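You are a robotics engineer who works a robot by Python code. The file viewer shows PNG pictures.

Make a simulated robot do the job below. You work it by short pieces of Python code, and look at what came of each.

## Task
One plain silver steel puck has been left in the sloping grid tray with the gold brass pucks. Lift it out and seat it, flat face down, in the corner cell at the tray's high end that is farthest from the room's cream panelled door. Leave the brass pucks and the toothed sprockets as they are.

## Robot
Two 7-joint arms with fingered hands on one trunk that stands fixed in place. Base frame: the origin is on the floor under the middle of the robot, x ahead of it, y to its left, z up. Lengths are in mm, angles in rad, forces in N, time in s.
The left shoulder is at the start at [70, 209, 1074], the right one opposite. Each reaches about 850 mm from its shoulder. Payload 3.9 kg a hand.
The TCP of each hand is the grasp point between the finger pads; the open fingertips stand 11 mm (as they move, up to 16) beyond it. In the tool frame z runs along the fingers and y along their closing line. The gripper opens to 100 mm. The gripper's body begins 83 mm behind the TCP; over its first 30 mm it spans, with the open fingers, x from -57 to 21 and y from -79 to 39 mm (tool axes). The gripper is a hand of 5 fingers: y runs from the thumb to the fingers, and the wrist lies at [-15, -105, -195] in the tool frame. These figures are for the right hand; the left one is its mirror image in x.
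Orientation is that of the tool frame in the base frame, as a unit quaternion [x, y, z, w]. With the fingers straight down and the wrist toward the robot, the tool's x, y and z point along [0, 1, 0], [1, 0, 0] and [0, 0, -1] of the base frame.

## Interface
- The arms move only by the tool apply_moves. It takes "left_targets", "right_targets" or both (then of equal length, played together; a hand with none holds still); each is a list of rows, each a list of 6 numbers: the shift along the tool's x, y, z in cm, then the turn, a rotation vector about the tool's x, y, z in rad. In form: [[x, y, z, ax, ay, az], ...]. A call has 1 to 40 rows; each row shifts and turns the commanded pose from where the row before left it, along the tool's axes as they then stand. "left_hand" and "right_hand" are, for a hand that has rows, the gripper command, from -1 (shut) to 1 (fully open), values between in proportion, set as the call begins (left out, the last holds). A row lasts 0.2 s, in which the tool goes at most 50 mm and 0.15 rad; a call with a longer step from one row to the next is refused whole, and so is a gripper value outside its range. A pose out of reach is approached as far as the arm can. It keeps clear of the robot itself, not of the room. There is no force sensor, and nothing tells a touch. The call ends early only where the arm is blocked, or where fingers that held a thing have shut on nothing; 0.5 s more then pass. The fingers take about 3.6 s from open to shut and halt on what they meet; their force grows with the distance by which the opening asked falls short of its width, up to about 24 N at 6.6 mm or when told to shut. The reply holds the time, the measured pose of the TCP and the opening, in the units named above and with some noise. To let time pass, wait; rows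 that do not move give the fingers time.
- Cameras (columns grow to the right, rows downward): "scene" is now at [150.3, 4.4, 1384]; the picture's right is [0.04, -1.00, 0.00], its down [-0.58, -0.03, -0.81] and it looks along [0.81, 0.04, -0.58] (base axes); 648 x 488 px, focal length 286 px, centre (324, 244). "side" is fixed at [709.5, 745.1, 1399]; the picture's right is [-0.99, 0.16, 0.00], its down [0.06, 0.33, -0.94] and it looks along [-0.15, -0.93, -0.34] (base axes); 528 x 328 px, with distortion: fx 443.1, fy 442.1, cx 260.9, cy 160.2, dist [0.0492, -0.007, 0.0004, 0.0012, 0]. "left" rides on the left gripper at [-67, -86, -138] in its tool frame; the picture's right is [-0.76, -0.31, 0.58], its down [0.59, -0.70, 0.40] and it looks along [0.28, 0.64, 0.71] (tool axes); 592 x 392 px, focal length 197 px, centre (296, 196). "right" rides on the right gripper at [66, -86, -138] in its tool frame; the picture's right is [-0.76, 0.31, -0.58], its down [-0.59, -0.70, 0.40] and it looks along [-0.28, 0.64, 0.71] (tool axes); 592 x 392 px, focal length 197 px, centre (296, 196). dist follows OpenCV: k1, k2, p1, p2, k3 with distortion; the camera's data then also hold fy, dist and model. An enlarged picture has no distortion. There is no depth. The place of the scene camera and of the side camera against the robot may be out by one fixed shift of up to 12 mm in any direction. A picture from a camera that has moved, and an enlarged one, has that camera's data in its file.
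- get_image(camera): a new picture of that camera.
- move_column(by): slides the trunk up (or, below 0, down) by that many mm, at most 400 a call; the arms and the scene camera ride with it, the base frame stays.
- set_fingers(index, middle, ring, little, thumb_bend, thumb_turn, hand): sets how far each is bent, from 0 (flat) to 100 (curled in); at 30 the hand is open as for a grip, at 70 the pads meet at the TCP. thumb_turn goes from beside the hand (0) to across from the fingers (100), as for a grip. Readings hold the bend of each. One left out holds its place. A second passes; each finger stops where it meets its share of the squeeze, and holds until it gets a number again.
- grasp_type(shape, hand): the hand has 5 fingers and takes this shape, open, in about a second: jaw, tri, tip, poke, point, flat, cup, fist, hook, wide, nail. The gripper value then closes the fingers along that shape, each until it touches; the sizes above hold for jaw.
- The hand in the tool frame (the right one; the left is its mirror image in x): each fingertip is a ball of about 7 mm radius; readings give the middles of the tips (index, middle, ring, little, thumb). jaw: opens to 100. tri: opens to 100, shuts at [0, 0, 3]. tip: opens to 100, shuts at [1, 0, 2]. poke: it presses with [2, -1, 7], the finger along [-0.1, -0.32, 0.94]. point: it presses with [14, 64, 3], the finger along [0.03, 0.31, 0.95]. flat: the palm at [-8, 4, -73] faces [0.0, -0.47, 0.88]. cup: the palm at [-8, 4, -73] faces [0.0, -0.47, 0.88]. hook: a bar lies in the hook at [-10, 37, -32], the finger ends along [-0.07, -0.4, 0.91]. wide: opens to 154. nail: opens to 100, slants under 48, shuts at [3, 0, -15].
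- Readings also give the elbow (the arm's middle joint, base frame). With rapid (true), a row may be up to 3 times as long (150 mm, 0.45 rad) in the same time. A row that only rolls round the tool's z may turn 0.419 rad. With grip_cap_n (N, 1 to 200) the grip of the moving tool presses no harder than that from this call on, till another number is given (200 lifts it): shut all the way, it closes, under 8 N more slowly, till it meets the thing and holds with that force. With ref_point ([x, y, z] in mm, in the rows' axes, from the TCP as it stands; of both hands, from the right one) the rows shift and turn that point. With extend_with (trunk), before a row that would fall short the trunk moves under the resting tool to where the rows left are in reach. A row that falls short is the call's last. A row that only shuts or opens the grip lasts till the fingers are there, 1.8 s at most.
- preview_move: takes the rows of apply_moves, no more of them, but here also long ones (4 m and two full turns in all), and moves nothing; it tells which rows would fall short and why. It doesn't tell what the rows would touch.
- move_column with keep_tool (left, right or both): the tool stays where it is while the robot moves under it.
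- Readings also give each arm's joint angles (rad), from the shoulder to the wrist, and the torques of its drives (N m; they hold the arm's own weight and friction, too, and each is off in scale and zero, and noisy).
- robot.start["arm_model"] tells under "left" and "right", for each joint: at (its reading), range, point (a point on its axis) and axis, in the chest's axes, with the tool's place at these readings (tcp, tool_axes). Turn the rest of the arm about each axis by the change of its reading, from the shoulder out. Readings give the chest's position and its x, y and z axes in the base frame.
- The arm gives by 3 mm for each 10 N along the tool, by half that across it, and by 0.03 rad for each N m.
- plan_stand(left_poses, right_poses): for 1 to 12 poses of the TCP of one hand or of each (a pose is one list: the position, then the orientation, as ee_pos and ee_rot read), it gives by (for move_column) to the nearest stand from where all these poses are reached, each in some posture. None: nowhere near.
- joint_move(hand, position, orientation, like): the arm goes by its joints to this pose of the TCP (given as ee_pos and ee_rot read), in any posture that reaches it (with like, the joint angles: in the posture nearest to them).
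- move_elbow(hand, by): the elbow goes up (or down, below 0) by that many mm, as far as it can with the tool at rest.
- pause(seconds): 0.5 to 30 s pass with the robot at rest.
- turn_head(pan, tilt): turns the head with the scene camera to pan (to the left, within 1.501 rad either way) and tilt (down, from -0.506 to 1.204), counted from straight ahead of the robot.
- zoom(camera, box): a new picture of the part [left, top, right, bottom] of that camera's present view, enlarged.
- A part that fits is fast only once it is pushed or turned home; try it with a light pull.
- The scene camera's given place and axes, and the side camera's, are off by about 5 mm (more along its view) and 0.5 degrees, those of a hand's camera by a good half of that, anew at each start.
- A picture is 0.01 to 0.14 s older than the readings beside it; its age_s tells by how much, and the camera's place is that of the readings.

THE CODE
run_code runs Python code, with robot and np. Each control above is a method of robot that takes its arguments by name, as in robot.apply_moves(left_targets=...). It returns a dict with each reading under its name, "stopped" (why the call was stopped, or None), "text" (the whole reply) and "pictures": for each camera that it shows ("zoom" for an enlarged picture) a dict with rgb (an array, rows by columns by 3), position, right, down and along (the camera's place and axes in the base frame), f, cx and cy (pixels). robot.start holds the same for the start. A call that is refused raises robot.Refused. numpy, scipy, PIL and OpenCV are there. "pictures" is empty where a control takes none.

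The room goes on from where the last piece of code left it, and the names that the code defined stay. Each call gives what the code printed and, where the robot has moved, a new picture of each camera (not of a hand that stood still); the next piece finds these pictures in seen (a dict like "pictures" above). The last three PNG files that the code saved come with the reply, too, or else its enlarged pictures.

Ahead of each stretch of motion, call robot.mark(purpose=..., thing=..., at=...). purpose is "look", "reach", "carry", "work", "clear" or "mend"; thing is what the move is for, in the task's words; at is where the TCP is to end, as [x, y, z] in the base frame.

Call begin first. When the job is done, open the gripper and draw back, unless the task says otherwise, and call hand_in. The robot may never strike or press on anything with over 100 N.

Request:
begin()

```text
The code runs in /workdir/runs/start0.
t: 0.0
left_ee_pos: [496.5, 224.7, 1234.3]
left_ee_rot: [0.676, 0.737, -0.001, 0.001]
left_width: 99.9
left_shape: jaw
left_bend: [30.0, 30.0, 30.0, 30.0, 30.0, 98.0]
left_fingertips: [[-5.7, 55.3, 0.3], [11.2, 56.6, 4.0], [28.0, 58.3, 0.2], [43.6, 53.7, -20.9], [0.3, -57.7, 2.9]]
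left_joint angles: [2.866, 0.822, 0.956, 1.6, 1.391, 1.799, -3.011]
left_joint torques: [10.16, -6.08, 5.99, -5.63, -0.61, -0.63, -0.18]
left_elbow: [145.7, 401.1, 1274.4]
right_ee_pos: [479.0, -138.0, 1218.3]
right_ee_rot: [0.676, 0.737, 0.0, 0.0]
right_width: 99.8
right_shape: jaw
right_bend: [30.0, 30.0, 30.0, 30.0, 30.0, 98.0]
right_fingertips: [[6.1, 55.3, 0.0], [-11.0, 56.6, 4.1], [-28.5, 57.4, -0.5], [-43.1, 53.6, -21.7], [-0.5, -57.8, 2.9]]
right_joint angles: [2.96, 0.672, 0.86, 1.698, -0.527, -1.559, 1.136]
right_joint torques: [9.14, -2.75, 5.14, -7.08, -0.43, 0.37, 0.04]
right_elbow: [130.5, -369.5, 1307.2]
trunk travel left (down, up): [-715.0, 125.0]
chest position: [1.1, -0.4, 1073.5]
chest axes: [[1.0, 0.0, 0.0], [0.0, 1.0, 0.0], [0.0, 0.0, 1.0]]
head pan, tilt: [0.044, 0.623]
at 0 s; pictures: scene, right, left, side
```

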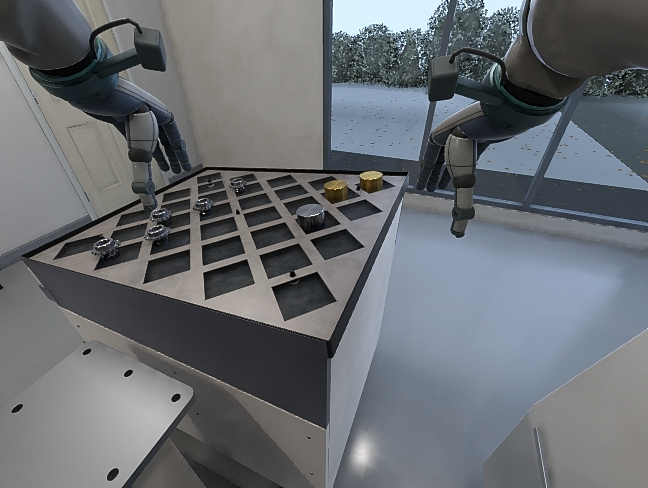

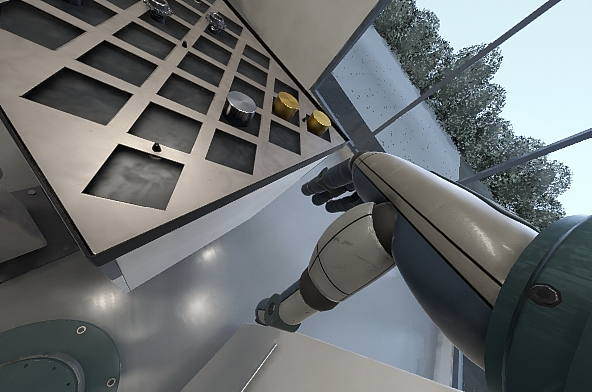

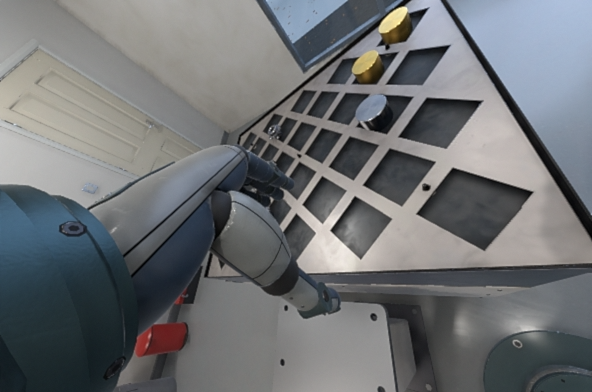

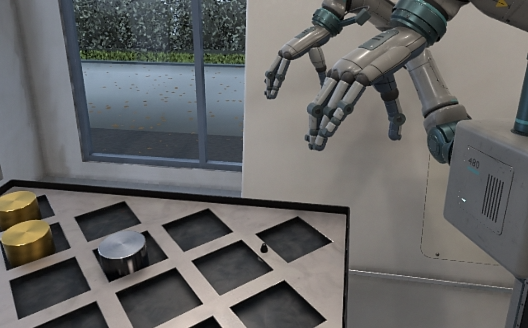

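```python
from PIL import Image
import json
S=robot.start
print(S.keys())
for k,p in S['pictures'].items():
    print(k,{a:(np.round(b,4).tolist() if a not in('rgb','model') else None) for a,b in p.items()})
print(S['arm_model'])
def up(p,name,s=2):
    im=Image.fromarray(p['rgb']); im=im.resize((im.width*s,im.height*s),Image.LANCZOS); im.save(name)
z1=robot.zoom(camera='scene',box=[0,130,430,400])
print(z1['text'])
z2=robot.zoom(camera='scene',box=[260,150,420,270])
z3=robot.zoom(camera='scene',box=[230,240,390,360])
```

```text
dict_keys(['stopped', 'text', 't', 'left_ee_pos', 'left_ee_rot', 'left_width', 'left_shape', 'left_bend', 'left_fingertips', 'left_joint angles', 'left_joint torques', 'left_elbow', 'right_ee_pos', 'right_ee_rot', 'right_width', 'right_shape', 'right_bend', 'right_fingertips', 'right_joint angles', 'right_joint torques', 'right_elbow', 'trunk travel left (down, up)', 'chest position', 'chest axes', 'head pan, tilt', 'pictures', 'arm_model'])
scene {'position': [150.3, 4.4, 1384.0], 'right': [0.0436, -0.999, 0.0], 'down': [-0.5824, -0.0254, -0.8125], 'along': [0.8117, 0.0355, -0.583], 'f': 286.3, 'cx': 324.0, 'cy': 244.0, 'age_s': 0.107, 'rgb': None}
right {'position': [387.1, -79.3, 1355.4], 'right': [0.3714, -0.7276, 0.5768], 'down': [-0.6504, -0.6472, -0.3977], 'along': [0.6626, -0.2275, -0.7135], 'f': 197.0, 'cx': 296.0, 'cy': 196.0, 'age_s': 0.109, 'rgb': None}
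left {'position': [416.4, 149.6, 1373.2], 'right': [-0.2401, -0.781, -0.5766], 'down': [-0.7519, 0.5252, -0.3984], 'along': [0.614, 0.338, -0.7133], 'f': 197.0, 'cx': 296.0, 'cy': 196.0, 'age_s': 0.102, 'rgb': None}
side {'position': [709.5, 745.1, 1399.0], 'right': [-0.9864, 0.1643, 0.0], 'down': [0.0552, 0.3315, -0.9418], 'along': [-0.1547, -0.929, -0.3361], 'f': 443.1, 'cx': 260.9, 'cy': 160.2, 'fy': 442.1, 'dist': [0.0492, -0.007, 0.0004, 0.0012, 0.0], 'model': None, 'age_s': 0.119, 'rgb': None}
{'left': {'at': [2.86548, 0.82135, 0.95627, 1.60029, 1.39103, 1.80013, -3.00999], 'range': [[-1.15192, 2.96706], [-0.40143, 2.56563], [-2.56563, 2.56563], [0.03491, 2.51327], [-2.86234, 2.86234], [-2.86234, 2.86234], [-3.00197, 3.00197]], 'point': [[70.0, 139.5, 0.0], [70.0, 208.7, 0.0], [86.0, 272.0, 56.7], [144.8, 403.1, 201.3], [227.7, 362.1, 264.1], [390.8, 229.7, 355.4], [423.8, 232.5, 311.5]], 'axis': [[0.0, -1.0, 0.0], [-0.9621, 0.0, 0.2726], [-0.1857, -0.7321, -0.6554], [0.671, 0.3928, -0.6289], [-0.712, 0.5779, -0.3987], [-0.2839, 0.8377, 0.4666], [-0.6003, -0.0509, 0.7982]], 'slides': [False, False, False, False, False, False, False], 'tcp': [497.1, 223.6, 160.5], 'tool_axes': [[-0.0862, 0.9963, -0.0013], [0.9963, 0.0862, 0.0008], [0.0009, -0.0012, -1.0]]}, 'right': {'at': [2.96008, 0.6716, 0.8601, 1.69786, -0.52657, -1.55823, 1.13603], 'range': [[-1.15192, 2.96706], [-0.40143, 2.56563], [-2.56563, 2.56563], [0.03491, 2.51327], [-2.86234, 2.86234], [-2.86234, 2.86234], [-3.00197, 3.00197]], 'point': [[70.0, -139.5, 0.0], [70.0, -208.7, 0.0], [82.2, -262.5, 66.6], [132.3, -370.4, 232.1], [215.0, -314.6, 282.6], [376.0, -161.7, 338.9], [409.0, -158.9, 294.9]], 'axis': [[0.0, -1.0, 0.0], [0.9836, 0.0, -0.1805], [0.1413, -0.6223, 0.77], [-0.6721, 0.5107, 0.5361], [0.7031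, 0.6673, 0.2457], [0.9559, -0.2845, 0.073], [0.5995, 0.0515, -0.7987]], 'slides': [False, False, False, False, False, False, False], 'tcp': [479.5, -137.8, 143.9], 'tool_axes': [[-0.0851, 0.9964, 0.0003], [0.9964, 0.0851, -0.0001], [-0.0001, 0.0003, -1.0]]}}
1.51 times; it has an f, cx and cy of its own
at 0 s; pictures: 002_zoom.png, 003_zoom.png, 004_zoom.png
```

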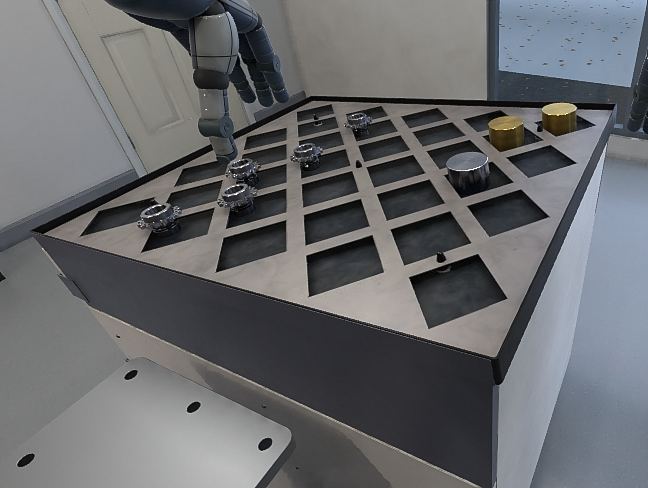

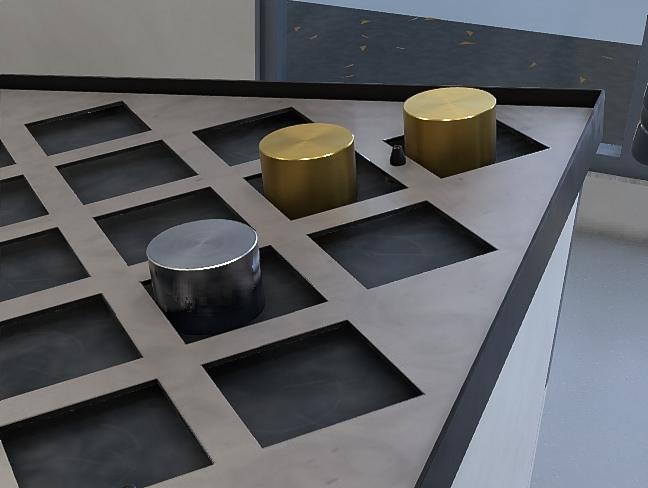

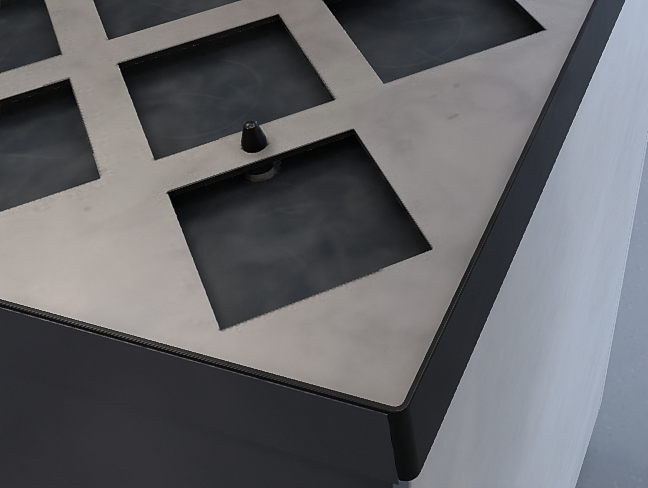

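```python
Z={}
Z['s_all']=z1['pictures']['zoom'];Z['s_puck']=z2['pictures']['zoom'];Z['s_cell']=z3['pictures']['zoom']
def zm(name,cam,box):
    r=robot.zoom(camera=cam,box=box); Z[name]=r['pictures']['zoom']; 
    p=Z[name]; print(name,p['rgb'].shape,p['f'],p['cx'],p['cy'])
    Image.fromarray(p['rgb']).save(name+'.png')
zm('side_a','side',[0,160,270,328])
zm('side_b','side',[150,180,388,328])
zm('r_a','right',[0,60,350,292])
```

```text
side_a (328, 528, 3) 870.6 507.7 0.4
side_b (328, 528, 3) 986.7 246.4 -43.7
r_a (392, 592, 3) 332.9 500.1 229.8
at 0 s; pictures: side_a.png, side_b.png, r_a.png
```

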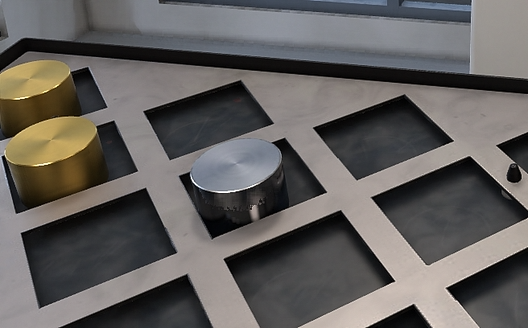

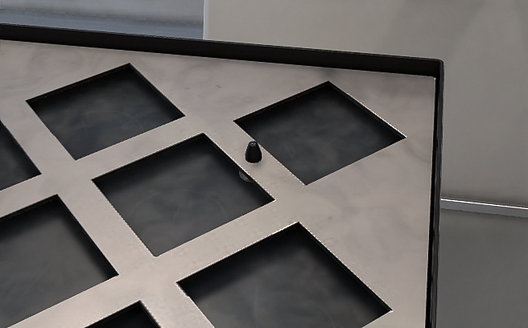

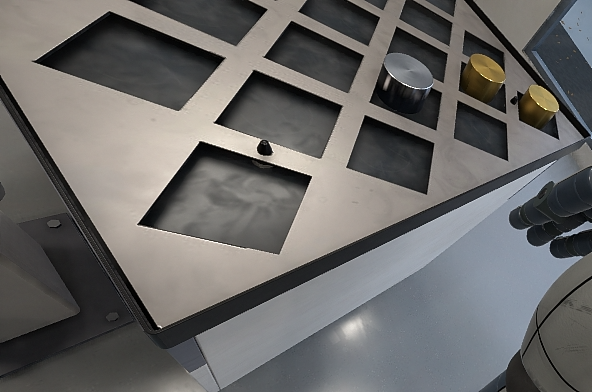

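```python
zm('l_a','left',[320,0,592,180])
zm('l_b','left',[320,110,592,290])
zm('r_b','right',[200,70,350,170])
```

```text
l_a (392, 592, 3) 428.8 -52.2 426.6
l_b (392, 592, 3) 428.8 -52.2 187.3
r_b (392, 592, 3) 772.3 378.3 493.9
at 0 s; pictures: l_a.png, l_b.png, r_b.png
```

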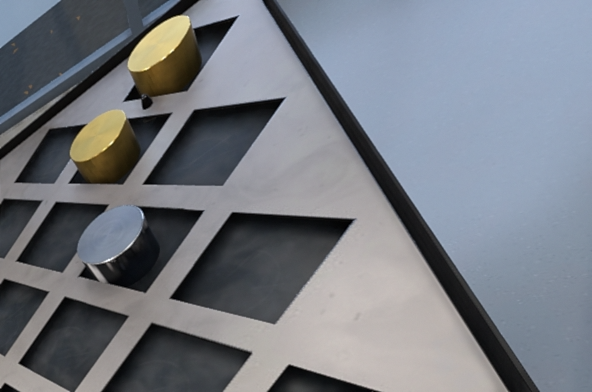

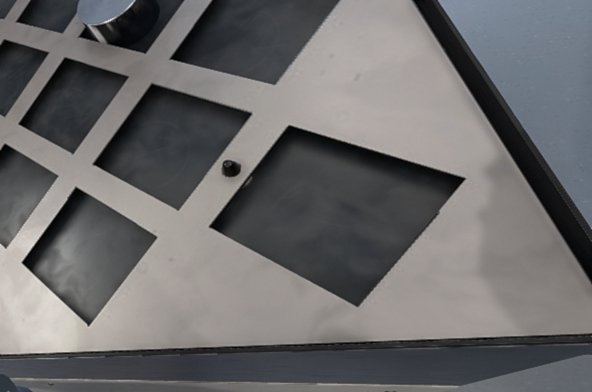

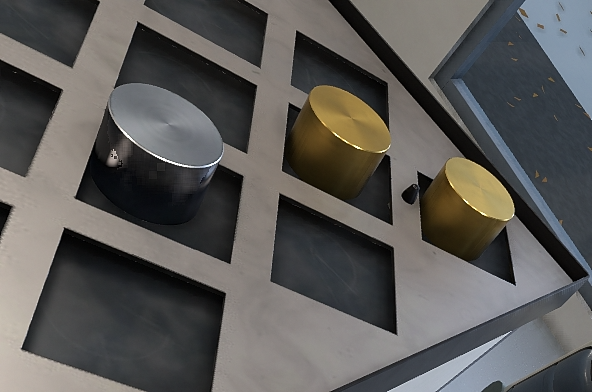

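```python
np.set_printoptions(precision=2,suppress=True,linewidth=160)
def ray(p,u,v):
    d=np.array(p['along'])+np.array(p['right'])*(u-p['cx'])/p['f']+np.array(p['down'])*(v-p['cy'])/p.get('fy',p['f'])
    return np.array(p['position'],float),d/np.linalg.norm(d)
def proj(p,X):
    d=np.asarray(X,float)-np.array(p['position'])
    z=d@np.array(p['along'])
    return np.stack([p['cx']+p['f']*(d@np.array(p['right']))/z,p['cy']+p.get('fy',p['f'])*(d@np.array(p['down']))/z],-1)
def tri(obs,ZZ=None):
    ZZ=ZZ or Z
    A=np.zeros((3,3));b=np.zeros(3)
    for k,uv in obs.items():
        o,d=ray(ZZ[k],*uv);M=np.eye(3)-np.outer(d,d);A+=M;b+=M@o
    X=np.linalg.solve(A,b)
    return X,{k:np.round(proj(ZZ[k],X)-uv,1).tolist() for k,uv in obs.items()}
OBS={
'c_r':{'s_cell':(432,249),'side_b':(330,81),'r_a':(279,254),'l_b':(465,178)},
'c_n':{'s_cell':(220,330),'side_b':(406,137),'r_a':(137,224),'l_b':(358,306)},
'c_l':{'s_cell':(167,192),'side_b':(306,185),'r_a':(200,141),'l_b':(210,227)},
'c_f':{'s_cell':(354,129),'side_b':(233,121),'r_a':(312,175),'l_b':(289,125)},
'd_r':{'s_cell':(335,99),'side_b':(204,132),'r_a':(321,159),'l_b':(252,112)},
'd_n':{'s_cell':(155,160),'side_b':(275,201),'r_a':(214,122),'l_b':(178,210)},
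'd_l':{'s_cell':(118,64),'side_b':(156,257),'r_a':(254,69),'l_b':(93,163)},
'd_f':{'s_cell':(279,14),'side_b':(92,179),'r_a':(343,105),'l_b':(152,84)},
'e_r':{'s_puck':(425,393),'side_b':(130,63),'side_a':(406,95),'r_a':(427,194),'l_a':(355,219)},
'e_n':{'s_puck':(262,448),'side_b':(186,116),'side_a':(454,141),'r_a':(346,167),'l_a':(275,323),'r_b':(21,349)},
'e_l':{'s_puck':(202,365),'side_b':(76,159),'side_a':(355,181),'r_a':(365,115),'l_a':(170,298),'r_b':(65,227)},
'e_f':{'s_puck':(348,320),'side_b':(26,100),'side_a':(313,127),'r_a':(434,143),'l_a':(231,212),'r_b':(225,293)},
'f_r':{'s_puck':(498,250),'side_a':(241,80),'l_a':(285,97),'r_b':(397,335)},
'f_n':{'s_puck':(367,289),'side_a':(274,123),'l_a':(223,185),'r_b':(270,281)},
'f_l':{'s_puck':(307,234),'side_a':(170,160),'l_a':(143,184),'r_b':(279,193)},
'f_f':{'s_puck':(427,200),'side_a':(143,111),'l_a':(194,110),'r_b':(394,247)},
'g_r':{'s_puck':(549,148),'side_a':(88,67),'l_a':(238,15),'r_b':(515,285)},
'p_r':{'s_puck':(328,301),'side_a':(285,137),'l_a':(203,210),'r_b':(230,263)},
'p_n':{'s_puck':(186,344),'side_a':(327,192),'l_a':(146,292),'r_b':(75,198)},
'puck':{'s_puck':(203,244),'side_a':(236,164),'l_a':(111,234),'r_b':(166,125)},
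'b1':{'s_puck':(307,141),'side_a':(51,141),'l_a':(98,135),'r_b':(350,118)},
'b2':{'s_puck':(450,104),'side_a':(31,79),'l_a':(159,43),'r_b':(480,188)},
}
P={}
for k,o in OBS.items():
    P[k],r=tri(o);print(k,P[k],r)
pts=np.array([v for k,v in P.items() if '_' in k])
c=pts.mean(0);u,s,vt=np.linalg.svd(pts-c);n=vt[2]*np.sign(vt[2][2]);print(c,n,s,np.degrees(np.arccos(n[2])))
```

```text
c_r [ 505.99  -10.   1003.87] {'s_cell': [16.7, 0.3], 'side_b': [3.8, 1.3], 'r_a': [-0.6, -5.5], 'l_b': [-4.8, 2.7]}
c_n [464.2   79.27 995.27] {'s_cell': [14.3, 1.3], 'side_b': [5.5, 1.1], 'r_a': [2.7, -5.9], 'l_b': [-2.9, 2.4]}
c_l [555.65 120.38 985.38] {'s_cell': [12.4, -0.8], 'side_b': [5.6, 2.3], 'r_a': [1.6, -3.6], 'l_b': [-2.9, 2.3]}
c_f [597.71  30.74 993.97] {'s_cell': [13.3, -2.7], 'side_b': [4.8, 2.5], 'r_a': [0.1, -2.8], 'l_b': [-4.9, 2.5]}
d_r [623.83  41.39 991.72] {'s_cell': [14.9, -2.5], 'side_b': [4.2, 3.0], 'r_a': [-0.4, -4.1], 'l_b': [-3.3, 3.4]}
d_n [582.23 132.48 982.1 ] {'s_cell': [11.1, -1.7], 'side_b': [5.1, 2.4], 'r_a': [1.6, -2.9], 'l_b': [-2.6, 2.6]}
d_l [673.85 173.23 973.14] {'s_cell': [10.5, -4.2], 'side_b': [5.1, 3.4], 'r_a': [1.6, -1.8], 'l_b': [-2.3, 3.6]}
d_f [715.12  82.93 982.2 ] {'s_cell': [12.0, -4.3], 'side_b': [4.8, 4.0], 'r_a': [-0.5, -1.8], 'l_b': [-3.5, 2.0]}
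e_r [ 677.68  -74.49 1003.28] {'s_puck': [16.6, -3.8], 'side_b': [3.1, 2.2], 'side_a': [1.7, 1.5], 'r_a': [-1.1, -3.4], 'l_a': [-6.7, 2.4]}
e_n [635.96  15.   993.48] {'s_puck': [16.9, -2.6], 'side_b': [3.8, 2.6], 'side_a': [3.7, 2.6], 'r_a': [0.8, -2.6], 'l_a': [-4.1, 3.0], 'r_b': [1.7, -6.9]}
e_l [728.28  55.74 984.02] {'s_puck': [14.2, -4.6], 'side_b': [3.0, 4.7], 'side_a': [5.0, 2.4], 'r_a': [0.8, -2.1], 'l_a': [-3.7, 2.4], 'r_b': [1.7, -4.2]}
e_f [769.61 -34.29 993.24] {'s_puck': [15.6, -5.4], 'side_b': [3.2, 3.6], 'side_a': [3.1, 3.4], 'r_a': [0.0, -2.1], 'l_a': [-3.3, 2.3], 'r_b': [-0.0, -5.2]}
f_r [ 848.52 -137.91 1002.45] {'s_puck': [16.4, -5.8], 'side_a': [3.1, 3.0], 'l_a': [-5.6, 4.3], 'r_b': [-4.6, -5.9]}
f_n [806.79 -47.58 993.78] {'s_puck': [15.3, -5.1], 'side_a': [4.0, 3.5], 'l_a': [-5.5, 3.9], 'r_b': [-2.4, -5.7]}
f_l [898.44  -7.17 984.25] {'s_puck': [13.2, -5.0], 'side_a': [4.1, 3.6], 'l_a': [-4.9, 3.8], 'r_b': [-1.5, -3.8]}
f_f [940.52 -97.29 993.04] {'s_puck': [14.4, -5.8], 'side_a': [3.7, 3.6], 'l_a': [-5.4, 3.3], 'r_b': [-3.9, -3.7]}
g_r [1019.27 -200.39 1002.57] {'s_puck': [15.6, -6.9], 'side_a': [3.3, 3.0], 'l_a': [-5.9, 5.0], 'r_b': [-4.6, -4.0]}
p_r [795.19 -20.98 991.38] {'s_puck': [13.7, -5.6], 'side_a': [3.5, 3.7], 'l_a': [-3.6, 3.5], 'r_b': [-2.4, -5.8]}
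p_n [753.38  68.5  982.14] {'s_puck': [12.9, -4.4], 'side_a': [4.2, 3.5], 'l_a': [-3.7, 3.5], 'r_b': [-0.2, -5.4]}
puck [ 826.99   63.02 1013.43] {'s_puck': [12.3, -5.1], 'side_a': [5.3, 4.1], 'l_a': [-5.4, 4.0], 'r_b': [1.3, -2.9]}
b1 [ 996.51   -5.6  1014.06] {'s_puck': [12.5, -6.1], 'side_a': [4.4, 3.5], 'l_a': [-5.4, 4.7], 'r_b': [-1.3, -1.7]}
b2 [1048.54 -121.53 1026.42] {'s_puck': [14.2, -7.4], 'side_a': [3.8, 3.0], 'l_a': [-6.3, 5.5], 'r_b': [-3.7, -1.9]}
[715.38   8.92 991.12] [0.05 0.12 0.99] [699.33 265.05   1.62] 7.550827541129224
at 0 s; pictures: none, as the robot has not moved
```

```python
zm('door','scene',[0,0,300,280])
zm('sprk','scene',[70,160,270,280])
zm('ldoor','left',[0,20,300,220])
```

```text
door (488, 648, 3) 499.0 564.7 425.3
sprk (488, 648, 3) 927.6 823.0 321.8
ldoor (392, 592, 3) 386.1 580.2 345.0
at 0 s; pictures: door.png, sprk.png, ldoor.png
```

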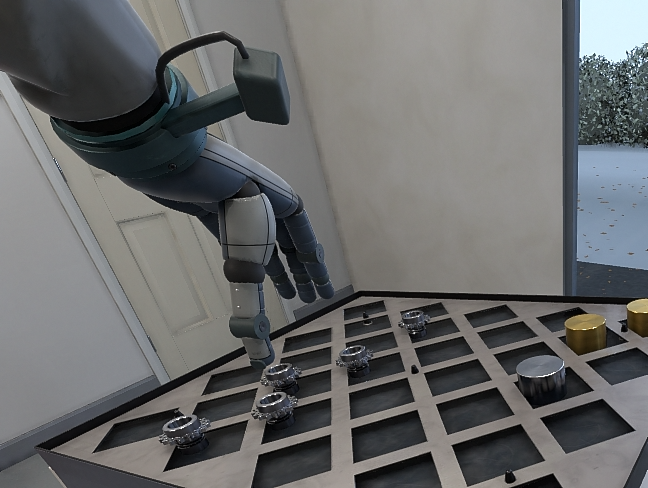

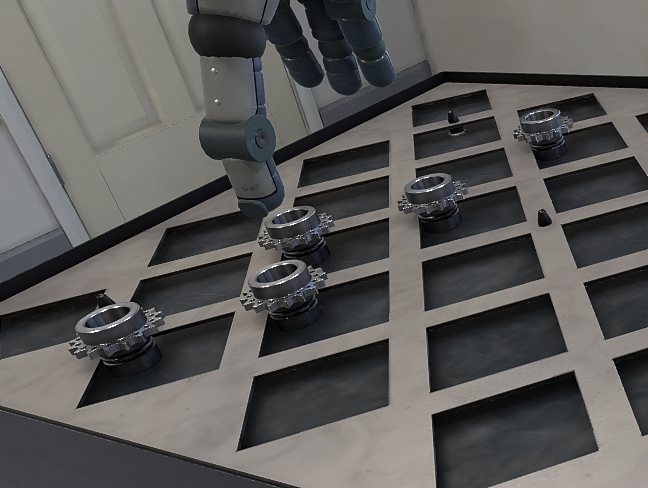

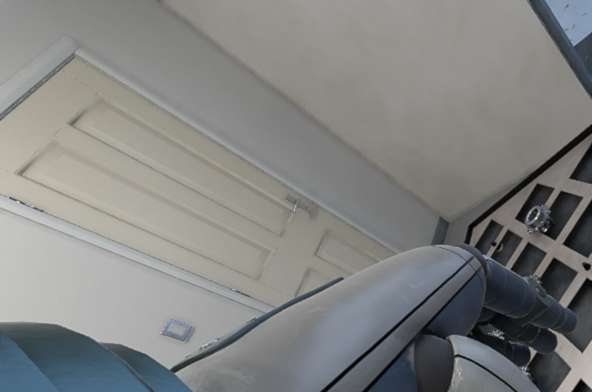

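```python
def onplane(p,uv,c,n):
    o,d=ray(p,*uv);return o+d*((c-o)@n)/(d@n)
ez=np.array([0,0,1.])
for uv in [(0,470),(30,455),(170,392)]: print(onplane(Z['door'],uv,np.zeros(3),ez))
print('corner',onplane(Z['ldoor'],(447,224),np.zeros(3),ez))
print('door top right',onplane(Z['ldoor'],(77,53),np.array([0,0,2030.]),ez))
print('handle',onplane(Z['ldoor'],(298,205),np.array([0,0,1020.]),ez))
cc=np.mean([P['c_'+k] for k in 'rnlf'],0); cg=cc+P['g_r']-P['c_r']
for D in [onplane(Z['door'],(170,392),np.zeros(3),ez),onplane(Z['ldoor'],(77,53),np.array([0,0,2030.]),ez)]:
    print(np.linalg.norm((D-cc)[:2]),np.linalg.norm((D-cg)[:2]))
from scipy.optimize import least_squares
from scipy.spatial.transform import Rotation as R
camof=lambda k:{'s':'scene','side':'side','r':'right','l':'left'}[k.split('_')[0]]
cams=['scene','side','right','left']
def adj(p,x):
    q=dict(p);Rr=R.from_rotvec(x[3:]).as_matrix()
    q['position']=np.array(p['position'])+x[:3]
    for a in('right','down','along'):q[a]=Rr@np.array(p[a])
    return q
keys=list(OBS)
def res(x):
    cx={c:x[6*i:6*i+6] for i,c in enumerate(cams)}
    ZZ={k:adj(Z[k],cx[camof(k)]) for k in ['s_cell','s_puck','side_a','side_b','r_a','r_b','l_a','l_b']}
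    r=[]
    for i,k in enumerate(keys):
        X=x[24+3*i:27+3*i]
        for c,uv in OBS[k].items(): r+=list((proj(ZZ[c],X)-uv)/0.8)
    for c in cams:
        sp,sr=(8,0.006) if c in('scene','side') else (2,0.004)
        r+=list(cx[c][:3]/sp)+list(cx[c][3:]/sr)
    return np.array(r)
x0=np.r_[np.zeros(24),np.concatenate([P[k] for k in keys])]
sol=least_squares(res,x0,x_scale='jac')
CX={c:sol.x[6*i:6*i+6] for i,c in enumerate(cams)}
for c in cams: print(c,CX[c][:3],np.degrees(CX[c][3:]))
print(np.sqrt(np.mean(sol.fun**2)))
Q={k:sol.x[24+3*i:27+3*i] for i,k in enumerate(keys)}
for k in Q: print(k,Q[k])
pts=np.array([v for k,v in Q.items() if '_' in k])
c0=pts.mean(0);u,s,vt=np.linalg.svd(pts-c0);N=vt[2]*np.sign(vt[2][2]);print(c0,N.tolist(),s,np.degrees(np.arccos(N[2])))
for k in('puck','b1','b2'):print(k,(Q[k]-c0)@N)
for a in 'cdef':print([round(np.linalg.norm(Q[a+'_'+i]-Q[a+'_'+j]),1) for i,j in ('rn','nl','lf','fr')])
```

```text
[1649.12 2460.45    0.  ]
[1751.22 2425.48    0.  ]
[2286.26 2169.96    0.  ]
corner [3703.65 1710.76    0.  ]
door top right [3309.92 2004.37 2030.  ]
handle [2961.41 1870.97 1020.  ]
2748.4486944126993 2618.579622642942
3394.503936497904 3116.366859220397
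scene [-11.17  -7.35   8.29] [-0.08 -0.16 -0.46]
side [-6.87 -2.74 -2.25] [-0.01 -0.04  0.13]
right [ 2.95 -0.01 -1.34] [ 0.15  0.   -0.26]
left [-1.82  0.64  0.96] [-0.15  0.07  0.2 ]
0.6546832800703932
c_r [ 505.07  -13.65 1003.18]
c_n [463.19  76.72 994.64]
c_l [554.75 117.64 985.75]
c_f [596.57  26.92 993.99]
d_r [622.68  38.13 992.32]
d_n [581.23 129.52 982.6 ]
d_l [672.33 170.02 974.09]
d_f [713.58  79.15 983.13]
e_r [ 675.7   -78.63 1003.37]
e_n [634.25  12.27 994.35]
e_l [726.18  52.71 985.3 ]
e_f [767.39 -37.6  994.1 ]
f_r [ 847.81 -143.31 1002.54]
f_n [805.46 -52.14 994.43]
f_l [897.16 -11.79 985.22]
f_f [ 939.8  -102.59  993.62]
g_r [1019.4  -206.83 1002.54]
p_r [793.88 -25.54 991.92]
p_n [751.89  64.59 983.13]
puck [ 825.3    59.15 1014.82]
b1 [ 995.55  -10.42 1015.13]
b2 [1048.33 -127.36 1027.03]
[714.12   5.03 991.59] [0.0450662884661064, 0.11608706072978409, 0.992216117574699] [701.85 265.21   1.08] 7.153488361128723
puck 34.33829721167596
b1 34.24821055587775
b2 34.86022145411845
[np.float64(100.0), np.float64(100.7), np.float64(100.2), np.float64(100.5)]
[np.float64(100.8), np.float64(100.1), np.float64(100.2), np.float64(100.1)]
[np.float64(100.3), np.float64(100.8), np.float64(99.7), np.float64(100.9)]
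[np.float64(100.8), np.float64(100.6), np.float64(100.7), np.float64(101.0)]
at 0 s; pictures: none, as the robot has not moved
```

```python
zm('s_p2','scene',[270,185,356,250])
zm('side_p2','side',[75,222,175,290])
zm('r_p2','right',[200,82,285,138])
```

```text
s_p2 (488, 648, 3) 2149.4 406.6 443.0
side_p2 (328, 528, 3) 2142.6 916.5 -297.1
r_p2 (392, 592, 3) 1372.1 668.6 795.0
at 0 s; pictures: s_p2.png, side_p2.png, r_p2.png
```

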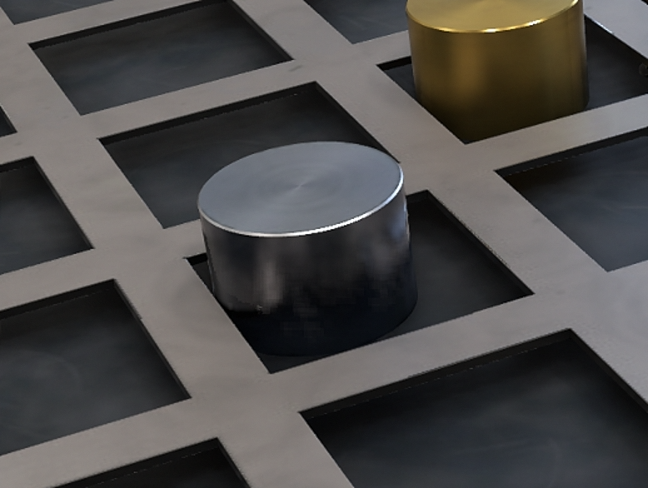

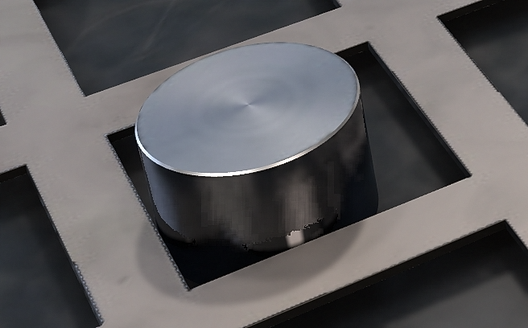

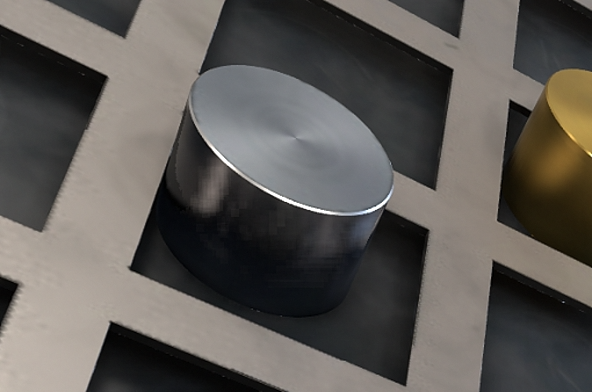

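```python
import cv2
ZA={k:adj(Z[k],CX[camof(k)]) for k in ['s_p2','side_p2','r_p2','s_cell','r_a','side_b']}
top,r=tri({'s_p2':(301,186),'side_p2':(248,105),'r_p2':(297,139)},ZA);print(top,r,(top-c0)@N)
for k,l in {'s_p2':[(198,203),(403,172),(290,236),(320,141)],'side_p2':[(135,132),(361,88),(225,176),(270,42)],'r_p2':[(188,100),(394,185),(340,215),(240,65)]}.items():
    print(k,[round(np.linalg.norm(onplane(ZA[k],uv,top,N)-top),1) for uv in l])
e1=Q['g_r']-Q['c_r'];e1-=N*(e1@N);e1/=np.linalg.norm(e1);e2=np.cross(N,e1)
print('e1',e1,'e2',e2)
def circ(c,r,n=40):
    a=np.linspace(0,2*np.pi,n,endpoint=False);return c+r*(np.outer(np.cos(a),e1)+np.outer(np.sin(a),e2))
def overlay(p,sets,name,g=0.55,s=2):
    im=(255*(p['rgb']/255.)**g).astype(np.uint8);im=cv2.resize(im,None,fx=s,fy=s,interpolation=cv2.INTER_CUBIC)
    for X,col in sets:
        for uv in np.atleast_2d(proj(p,X)): cv2.circle(im,(int(round(uv[0]*s)),int(round(uv[1]*s))),2,col,-1)
    Image.fromarray(im).save(name)
for k in ['s_p2','side_p2','r_p2']:
    overlay(ZA[k],[(circ(top,37),(255,0,0)),(circ(top-45*N,37),(0,255,0)),(circ(top-50*N,37),(0,128,255))],'o_'+k+'.png')
pl=Q['p_n']+(Q['e_l']-Q['e_n']); pc=(pl+Q['p_r'])/2
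print('cell c',pc,'puck offset',(top-pc)@e1,(top-pc)@e2)
cc=np.mean([Q['c_'+k] for k in 'rnlf'],0);print(cc)
pin,r=tri({'s_cell':(251,123),'side_b':(253,142),'r_a':(265,141)},ZA);print('pin',pin,r,(pin-c0)@N,(pin-cc)@e1,(pin-cc)@e2)
rim,r=tri({'s_cell':(400,409),'side_b':(441,61),'r_a':(157,333)},ZA);print('rim',rim,r,(rim-c0)@N,(rim-cc)@e1,(rim-cc)@e2)
```

```text
[ 826.26   59.11 1015.22] {'s_p2': [0.5, 0.4], 'side_p2': [-0.5, -0.2], 'r_p2': [-0.7, -0.5]} 34.77558998661064
s_p2 [np.float64(38.0), np.float64(37.1), np.float64(38.9), np.float64(38.0)]
side_p2 [np.float64(37.4), np.float64(38.5), np.float64(38.6), np.float64(37.1)]
r_p2 [np.float64(38.3), np.float64(37.4), np.float64(37.9), np.float64(37.3)]
e1 [ 0.94 -0.35 -0.  ] e2 [ 0.35  0.93 -0.12]
cell c [818.85  39.75 982.99] puck offset 0.08151535941925253 16.557990033670787
[529.89  51.91 994.39]
pin [ 588.84   79.15 1003.46] {'s_cell': [-0.4, -0.8], 'side_b': [-0.0, 0.2], 'r_a': [-0.1, 0.4]} 14.734501260336577 45.590971526517436 44.736344542738564
rim [ 408.32   -2.24 1019.81] {'s_cell': [2.8, -0.2], 'side_b': [-0.3, 0.4], 'r_a': [-2.0, -0.4]} 13.375131737114584 -94.80721189523965 -95.85986118910722
at 0 s; pictures: o_s_p2.png, o_side_p2.png, o_r_p2.png
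```

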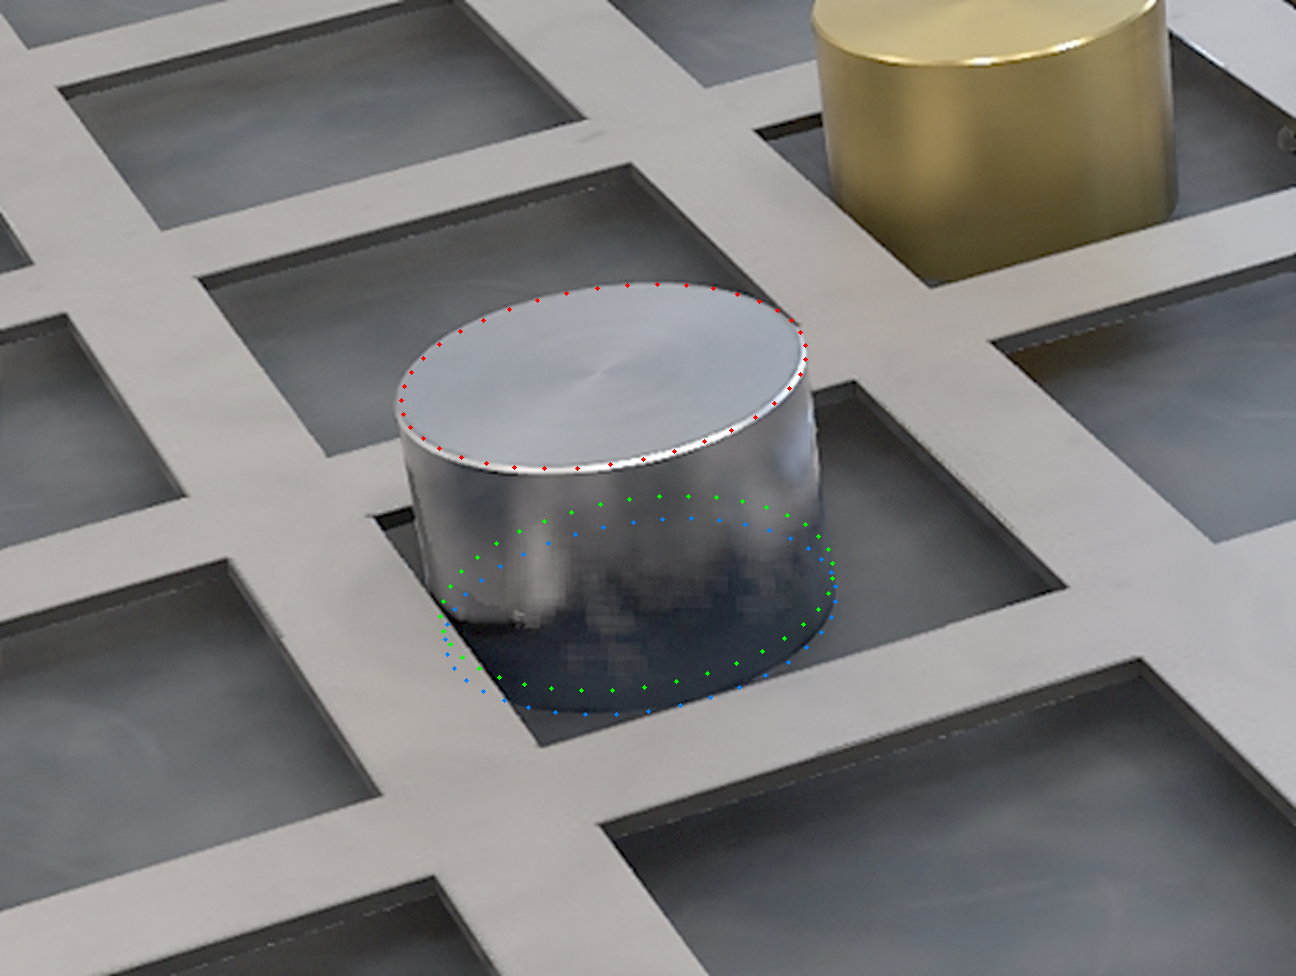

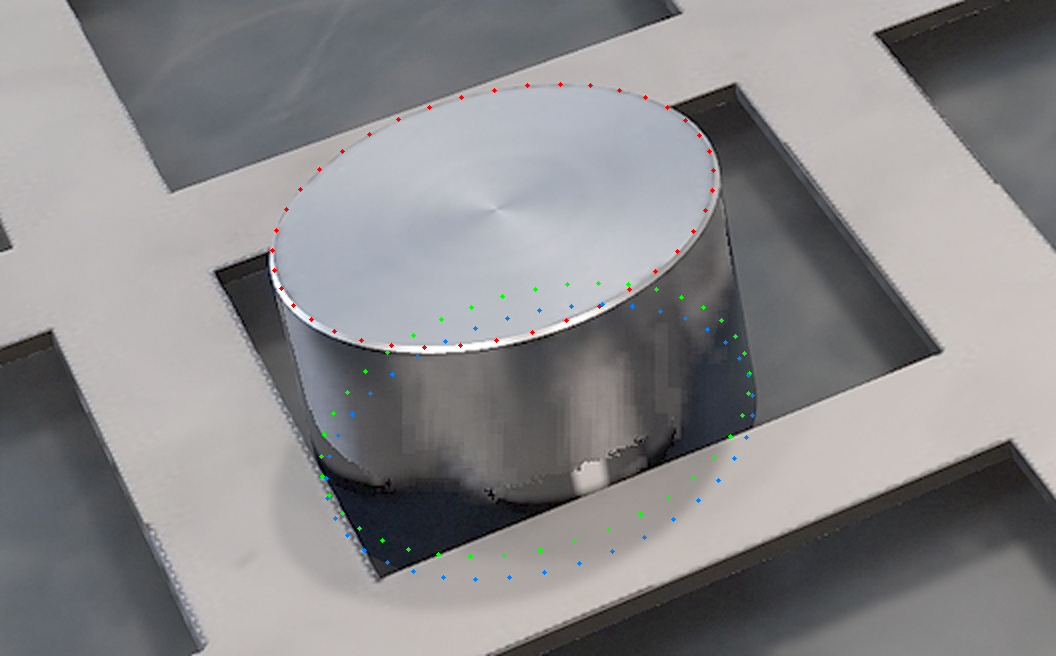

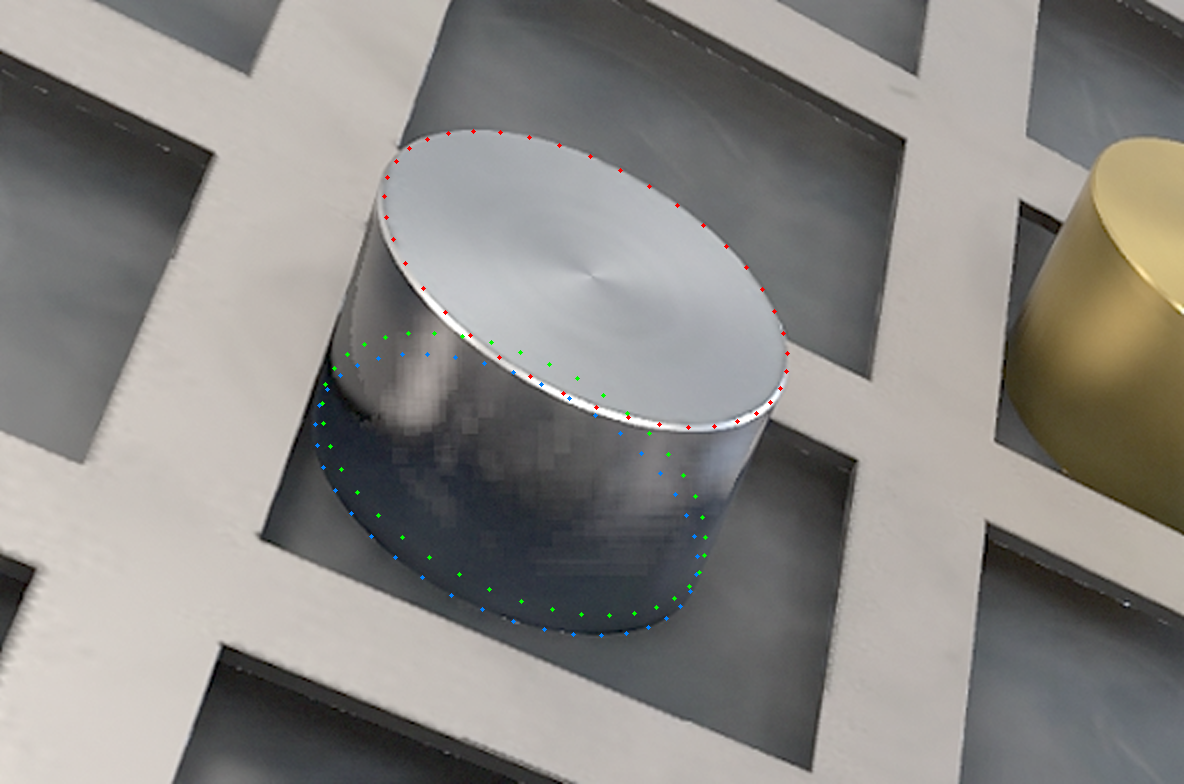

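```python
zm('side_h','side',[250,0,480,160])
zm('s_lh','scene',[60,60,260,225])
zm('s_rh','scene',[380,80,600,245])
def frame(yaw,phi,th):
    # level frame on tray: z=-N, y at yaw from base x
    y=np.array([np.cos(yaw),np.sin(yaw),0]);y-=N*(y@N);y/=np.linalg.norm(y);z=-N;x=np.cross(y,z)
    L=np.c_[x,y,z]
    return L@R.from_rotvec([-th,0,0]).as_matrix()@R.from_rotvec([0,-phi,0]).as_matrix(),L
AM=S['arm_model']['left']
def fk(q,chest,full=False):
    Rm=np.eye(3);t=np.zeros(3);pts=[]
    for i in range(7):
        p=np.array(AM['point'][i]);a=np.array(AM['axis'][i]);a=a/np.linalg.norm(a)
        pts.append(Rm@p+t+chest)
        Ri=R.from_rotvec(a*(q[i]-AM['at'][i])).as_matrix()
        t=t+Rm@(p-Ri@p);Rm=Rm@Ri
    o=(Rm@np.array(AM['tcp'])+t+chest,Rm@np.array(AM['tool_axes']).T)
    return o+(np.array(pts),) if full else o
for q4 in [0.035,0.1,0.2,0.3,0.4,0.5,0.6,0.8]:
    q=np.array(AM['at']);q[3]=q4;_,_,p=fk(q,np.zeros(3),True);print(q4,np.linalg.norm(p[5]-p[1]))
print(np.array(AM['tool_axes'])@(np.array(AM['point'][5])-AM['tcp']))
d=np.radians
for yaw,phi,th in [(-5,0,0),(-5,0,15),(20,20,8),(30,25,5),(34,30,3),(36,30,0),(38,35,3)]:
    Rt,L=frame(d(yaw),d(phi),d(th));p=top-10*N
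    w=p+Rt@np.array([15,-105,-195])
    r=robot.plan_stand(left_poses=[list(p)+list(R.from_matrix(Rt).as_quat())])
    print(yaw,phi,th,w,np.linalg.norm(w[:2]-[71.1,208.3]),r['text'])
```

```text
side_h (328, 528, 3) 912.7 52.5 328.6
s_lh (488, 648, 3) 846.7 809.0 544.2
s_rh (488, 648, 3) 843.2 -164.9 484.1
0.035 625.9087882298799
0.1 627.1563570353409
0.2 627.7897866278203
0.3 626.8634240573167
0.4 624.3796263534289
0.5 620.3447144963212
0.6 614.7689607541291
0.8 599.0556435339133
[  14.99 -105.22 -195.  ]
-5 0 0 [ 731.4   105.   1200.61] 668.3287736233507 by: None
-5 0 15 [ 683.21  105.36 1168.67] 620.7015847644889 by: None
20 20 8 [ 684.66  109.35 1168.73] 621.4871437194201 by: None
30 25 5 [ 681.78  100.82 1168.67] 620.0654858115638 by: None
34 30 3 [ 677.3   105.05 1163.41] 614.9272006571886 by: None
36 30 0 [ 683.37  105.09 1168.89] 620.9082787381042 by: None
38 35 3 [ 667.27  104.03 1153.67] 605.2196886402139 by: None
at 0 s; pictures: scene, side, side_h.png, s_lh.png, s_rh.png
```

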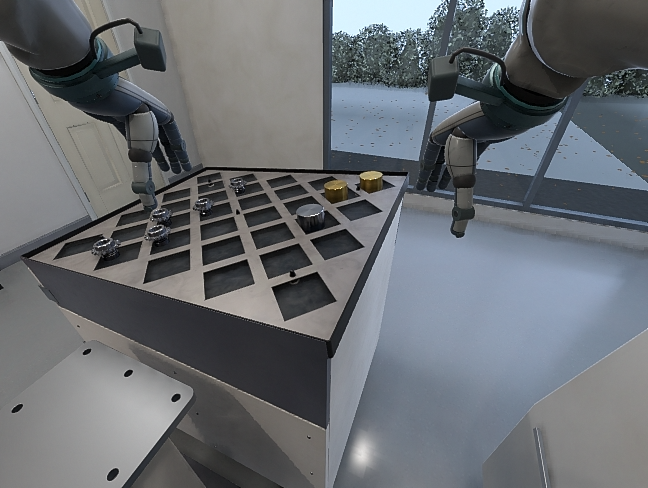

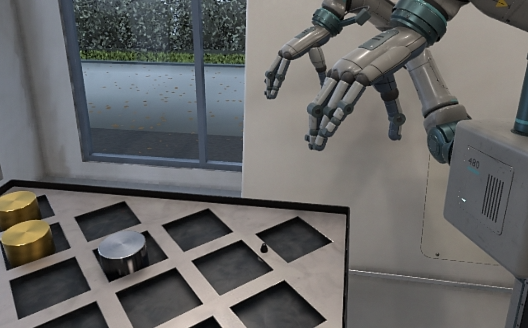

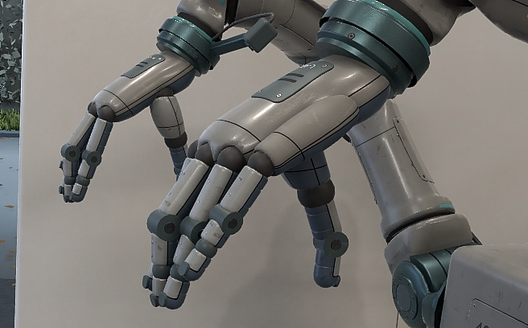

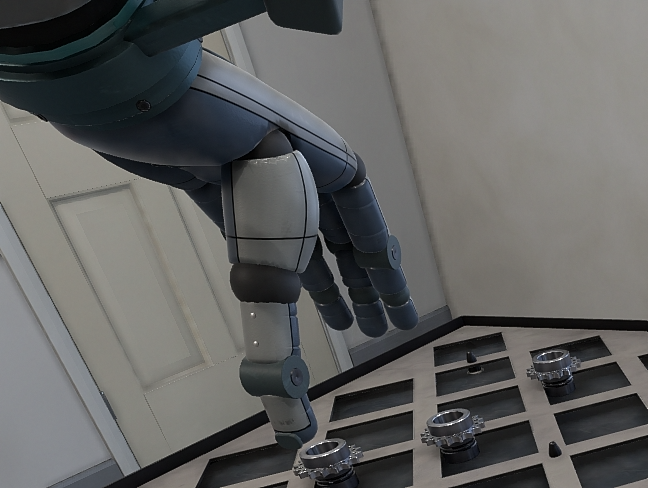

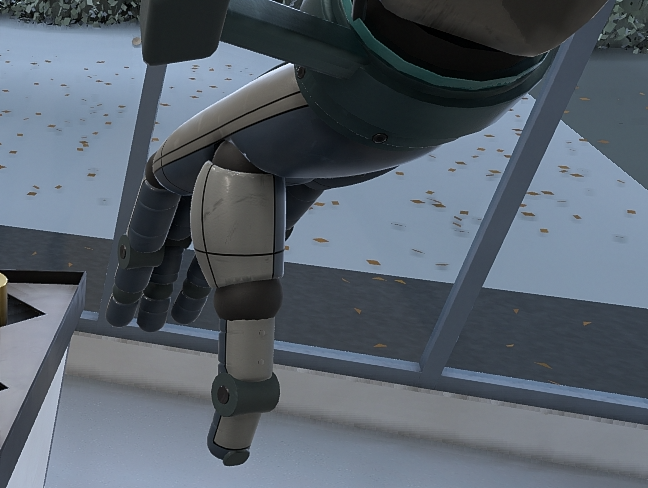

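```python
import time
def pose(p,Rt):return [float(v) for v in list(p)+list(R.from_matrix(Rt).as_quat())]
def rowto(p0,R0,p1,R1):
    return [float(v) for v in list(R0.T@(p1-p0)/10)+list(R.from_matrix(R0.T@R1).as_rotvec())]
p0=np.array(S['left_ee_pos']);R0=R.from_quat(S['left_ee_rot']).as_matrix()
for yaw,phi,th in [(34,30,3),(38,35,3),(40,40,3),(42,45,3),(45,50,3),(45,60,5),(-5,0,20),(-5,0,25),(-5,0,30),(-5,0,40),(-55,-45,3),(-60,-55,3)]:
    Rt,L=frame(d(yaw),d(phi),d(th));p=top-10*N
    w=p+Rt@np.array([15,-105,-195]);t=time.time()
    r=robot.plan_stand(left_poses=[pose(p,Rt)])
    r2=robot.preview_move(left_targets=[rowto(p0,R0,p,Rt)])
    print(yaw,phi,th,w,round(np.linalg.norm(w[:2]-[71.1,208.3])),round(np.linalg.norm(w-[71.1,208.3,1073.5])),r['text'],'|',r2['text'],round(time.time()-t,1))
zm('side_h2','side',[295,60,420,155])
zm('side_h3','side',[255,35,345,105])
```

```text
34 30 3 [ 677.3   105.05 1163.41] 615 621 by: None | every row is in reach
left fingertips at the last pose, as now bent (base frame): [[875.0, 84.0, 1006.0], [870.0, 94.0, 993.0], [861.0, 108.0, 987.0], [845.0, 126.0, 996.0], [779.0, 23.0, 1006.0]] 0.3
38 35 3 [ 667.27  104.03 1153.67] 605 611 by: None | every row is in reach
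left fingertips at the last pose, as now bent (base frame): [[873.0, 87.0, 1006.0], [867.0, 97.0, 992.0], [858.0, 109.0, 985.0], [840.0, 127.0, 992.0], [782.0, 20.0, 1006.0]] 0.3
40 40 3 [ 658.17  107.04 1142.27] 596 600 by: None | every row is in reach
left fingertips at the last pose, as now bent (base frame): [[872.0, 89.0, 1006.0], [866.0, 97.0, 992.0], [857.0, 109.0, 983.0], [838.0, 126.0, 988.0], [783.0, 18.0, 1006.0]] 0.3
42 45 3 [ 649.26  108.61 1129.95] 587 589 by: 0.0 | every row is in reach
left fingertips at the last pose, as now bent (base frame): [[870.0, 91.0, 1007.0], [866.0, 98.0, 991.0], [856.0, 109.0, 981.0], [836.0, 125.0, 984.0], [785.0, 17.0, 1007.0]] 0.2
45 50 3 [ 640.09  105.42 1117.23] 578 580 by: 0.0 | every row is in reach
left fingertips at the last pose, as now bent (base frame): [[868.0, 94.0, 1007.0], [864.0, 99.0, 991.0], [855.0, 109.0, 980.0], [834.0, 125.0, 981.0], [787.0, 15.0, 1007.0]] 0.2
45 60 5 [ 625.52  113.02 1083.58] 563 563 by: 0.0 | every row is in reach
left fingertips at the last pose, as now bent (base frame): [[867.0, 94.0, 1009.0], [866.0, 98.0, 992.0], [858.0, 107.0, 979.0], [837.0, 122.0, 975.0], [787.0, 14.0, 1005.0]] 0.3
-5 0 20 [ 669.18  104.98 1155.39] 607 612 by: None | every row is in reach
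left fingertips at the last pose, as now bent (base frame): [[878.0, 49.0, 1023.0], [883.0, 65.0, 1018.0], [884.0, 82.0, 1020.0], [875.0, 100.0, 1037.0], [772.0, 59.0, 985.0]] 0.3
-5 0 25 [ 656.35  104.35 1140.96] 594 598 by: 100.0 | every row is in reach
left fingertips at the last pose, as now bent (base frame): [[877.0, 49.0, 1027.0], [881.0, 66.0, 1023.0], [882.0, 83.0, 1025.0], [872.0, 101.0, 1040.0], [774.0, 59.0, 980.0]] 0.2
-5 0 30 [ 644.82  103.49 1125.48] 583 586 by: 0.0 | every row is in reach
left fingertips at the last pose, as now bent (base frame): [[875.0, 50.0, 1032.0], [880.0, 66.0, 1027.0], [880.0, 84.0, 1029.0], [868.0, 102.0, 1044.0], [777.0, 58.0, 976.0]] 0.3
-5 0 40 [ 626.    101.07 1091.85] 565 565 by: 0.0 | every row is in reach
left fingertips at the last pose, as now bent (base frame): [[869.0, 51.0, 1040.0], [875.0, 68.0, 1036.0], [875.0, 85.0, 1038.0], [860.0, 103.0, 1050.0], [782.0, 57.0, 968.0]] 0.3
-55 -45 3 [ 663.44   93.49 1152.43] 603 609 by: None | left hand would fall short: row 1 (row 1: joint 7 at its end (1 is at the shoulder); short by 289.0 mm and 0.785 rad; another posture of the arm reaches the last pose; with extend_with the robot looks for a place from which the rows are in reach)
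left fingertips at the last pose, as now bent (base frame): [[855.0, 10.0, 1008.0], [868.0, 18.0, 1016.0], [877.0, 25.0, 1030.0], [871.0, 30.0, 1055.0], [795.0, 105.0, 996.0]] 0.3
-60 -55 3 [ 644.65   92.21 1128.91] 585 588 by: 0.0 | left hand would fall short: row 1 (row 1: joint 7 at its end (1 is at the shoulder); short by 160.0 mm and 0.506 rad; another posture of the arm reaches the last pose; with extend_with the robot looks for a place from which the rows are in reach)
left fingertips at the last pose, as now bent (base frame): [[851.0, 8.0, 1008.0], [864.0, 14.0, 1018.0], [870.0, 19.0, 1034.0], [861.0, 22.0, 1058.0], [799.0, 108.0, 996.0]] 0.3
side_h2 (328, 528, 3) 1532.2 -67.9 346.2
side_h3 (328, 528, 3) 2082.1 80.8 587.5
at 0 s; pictures: scene, side, side_h2.png, side_h3.png
```

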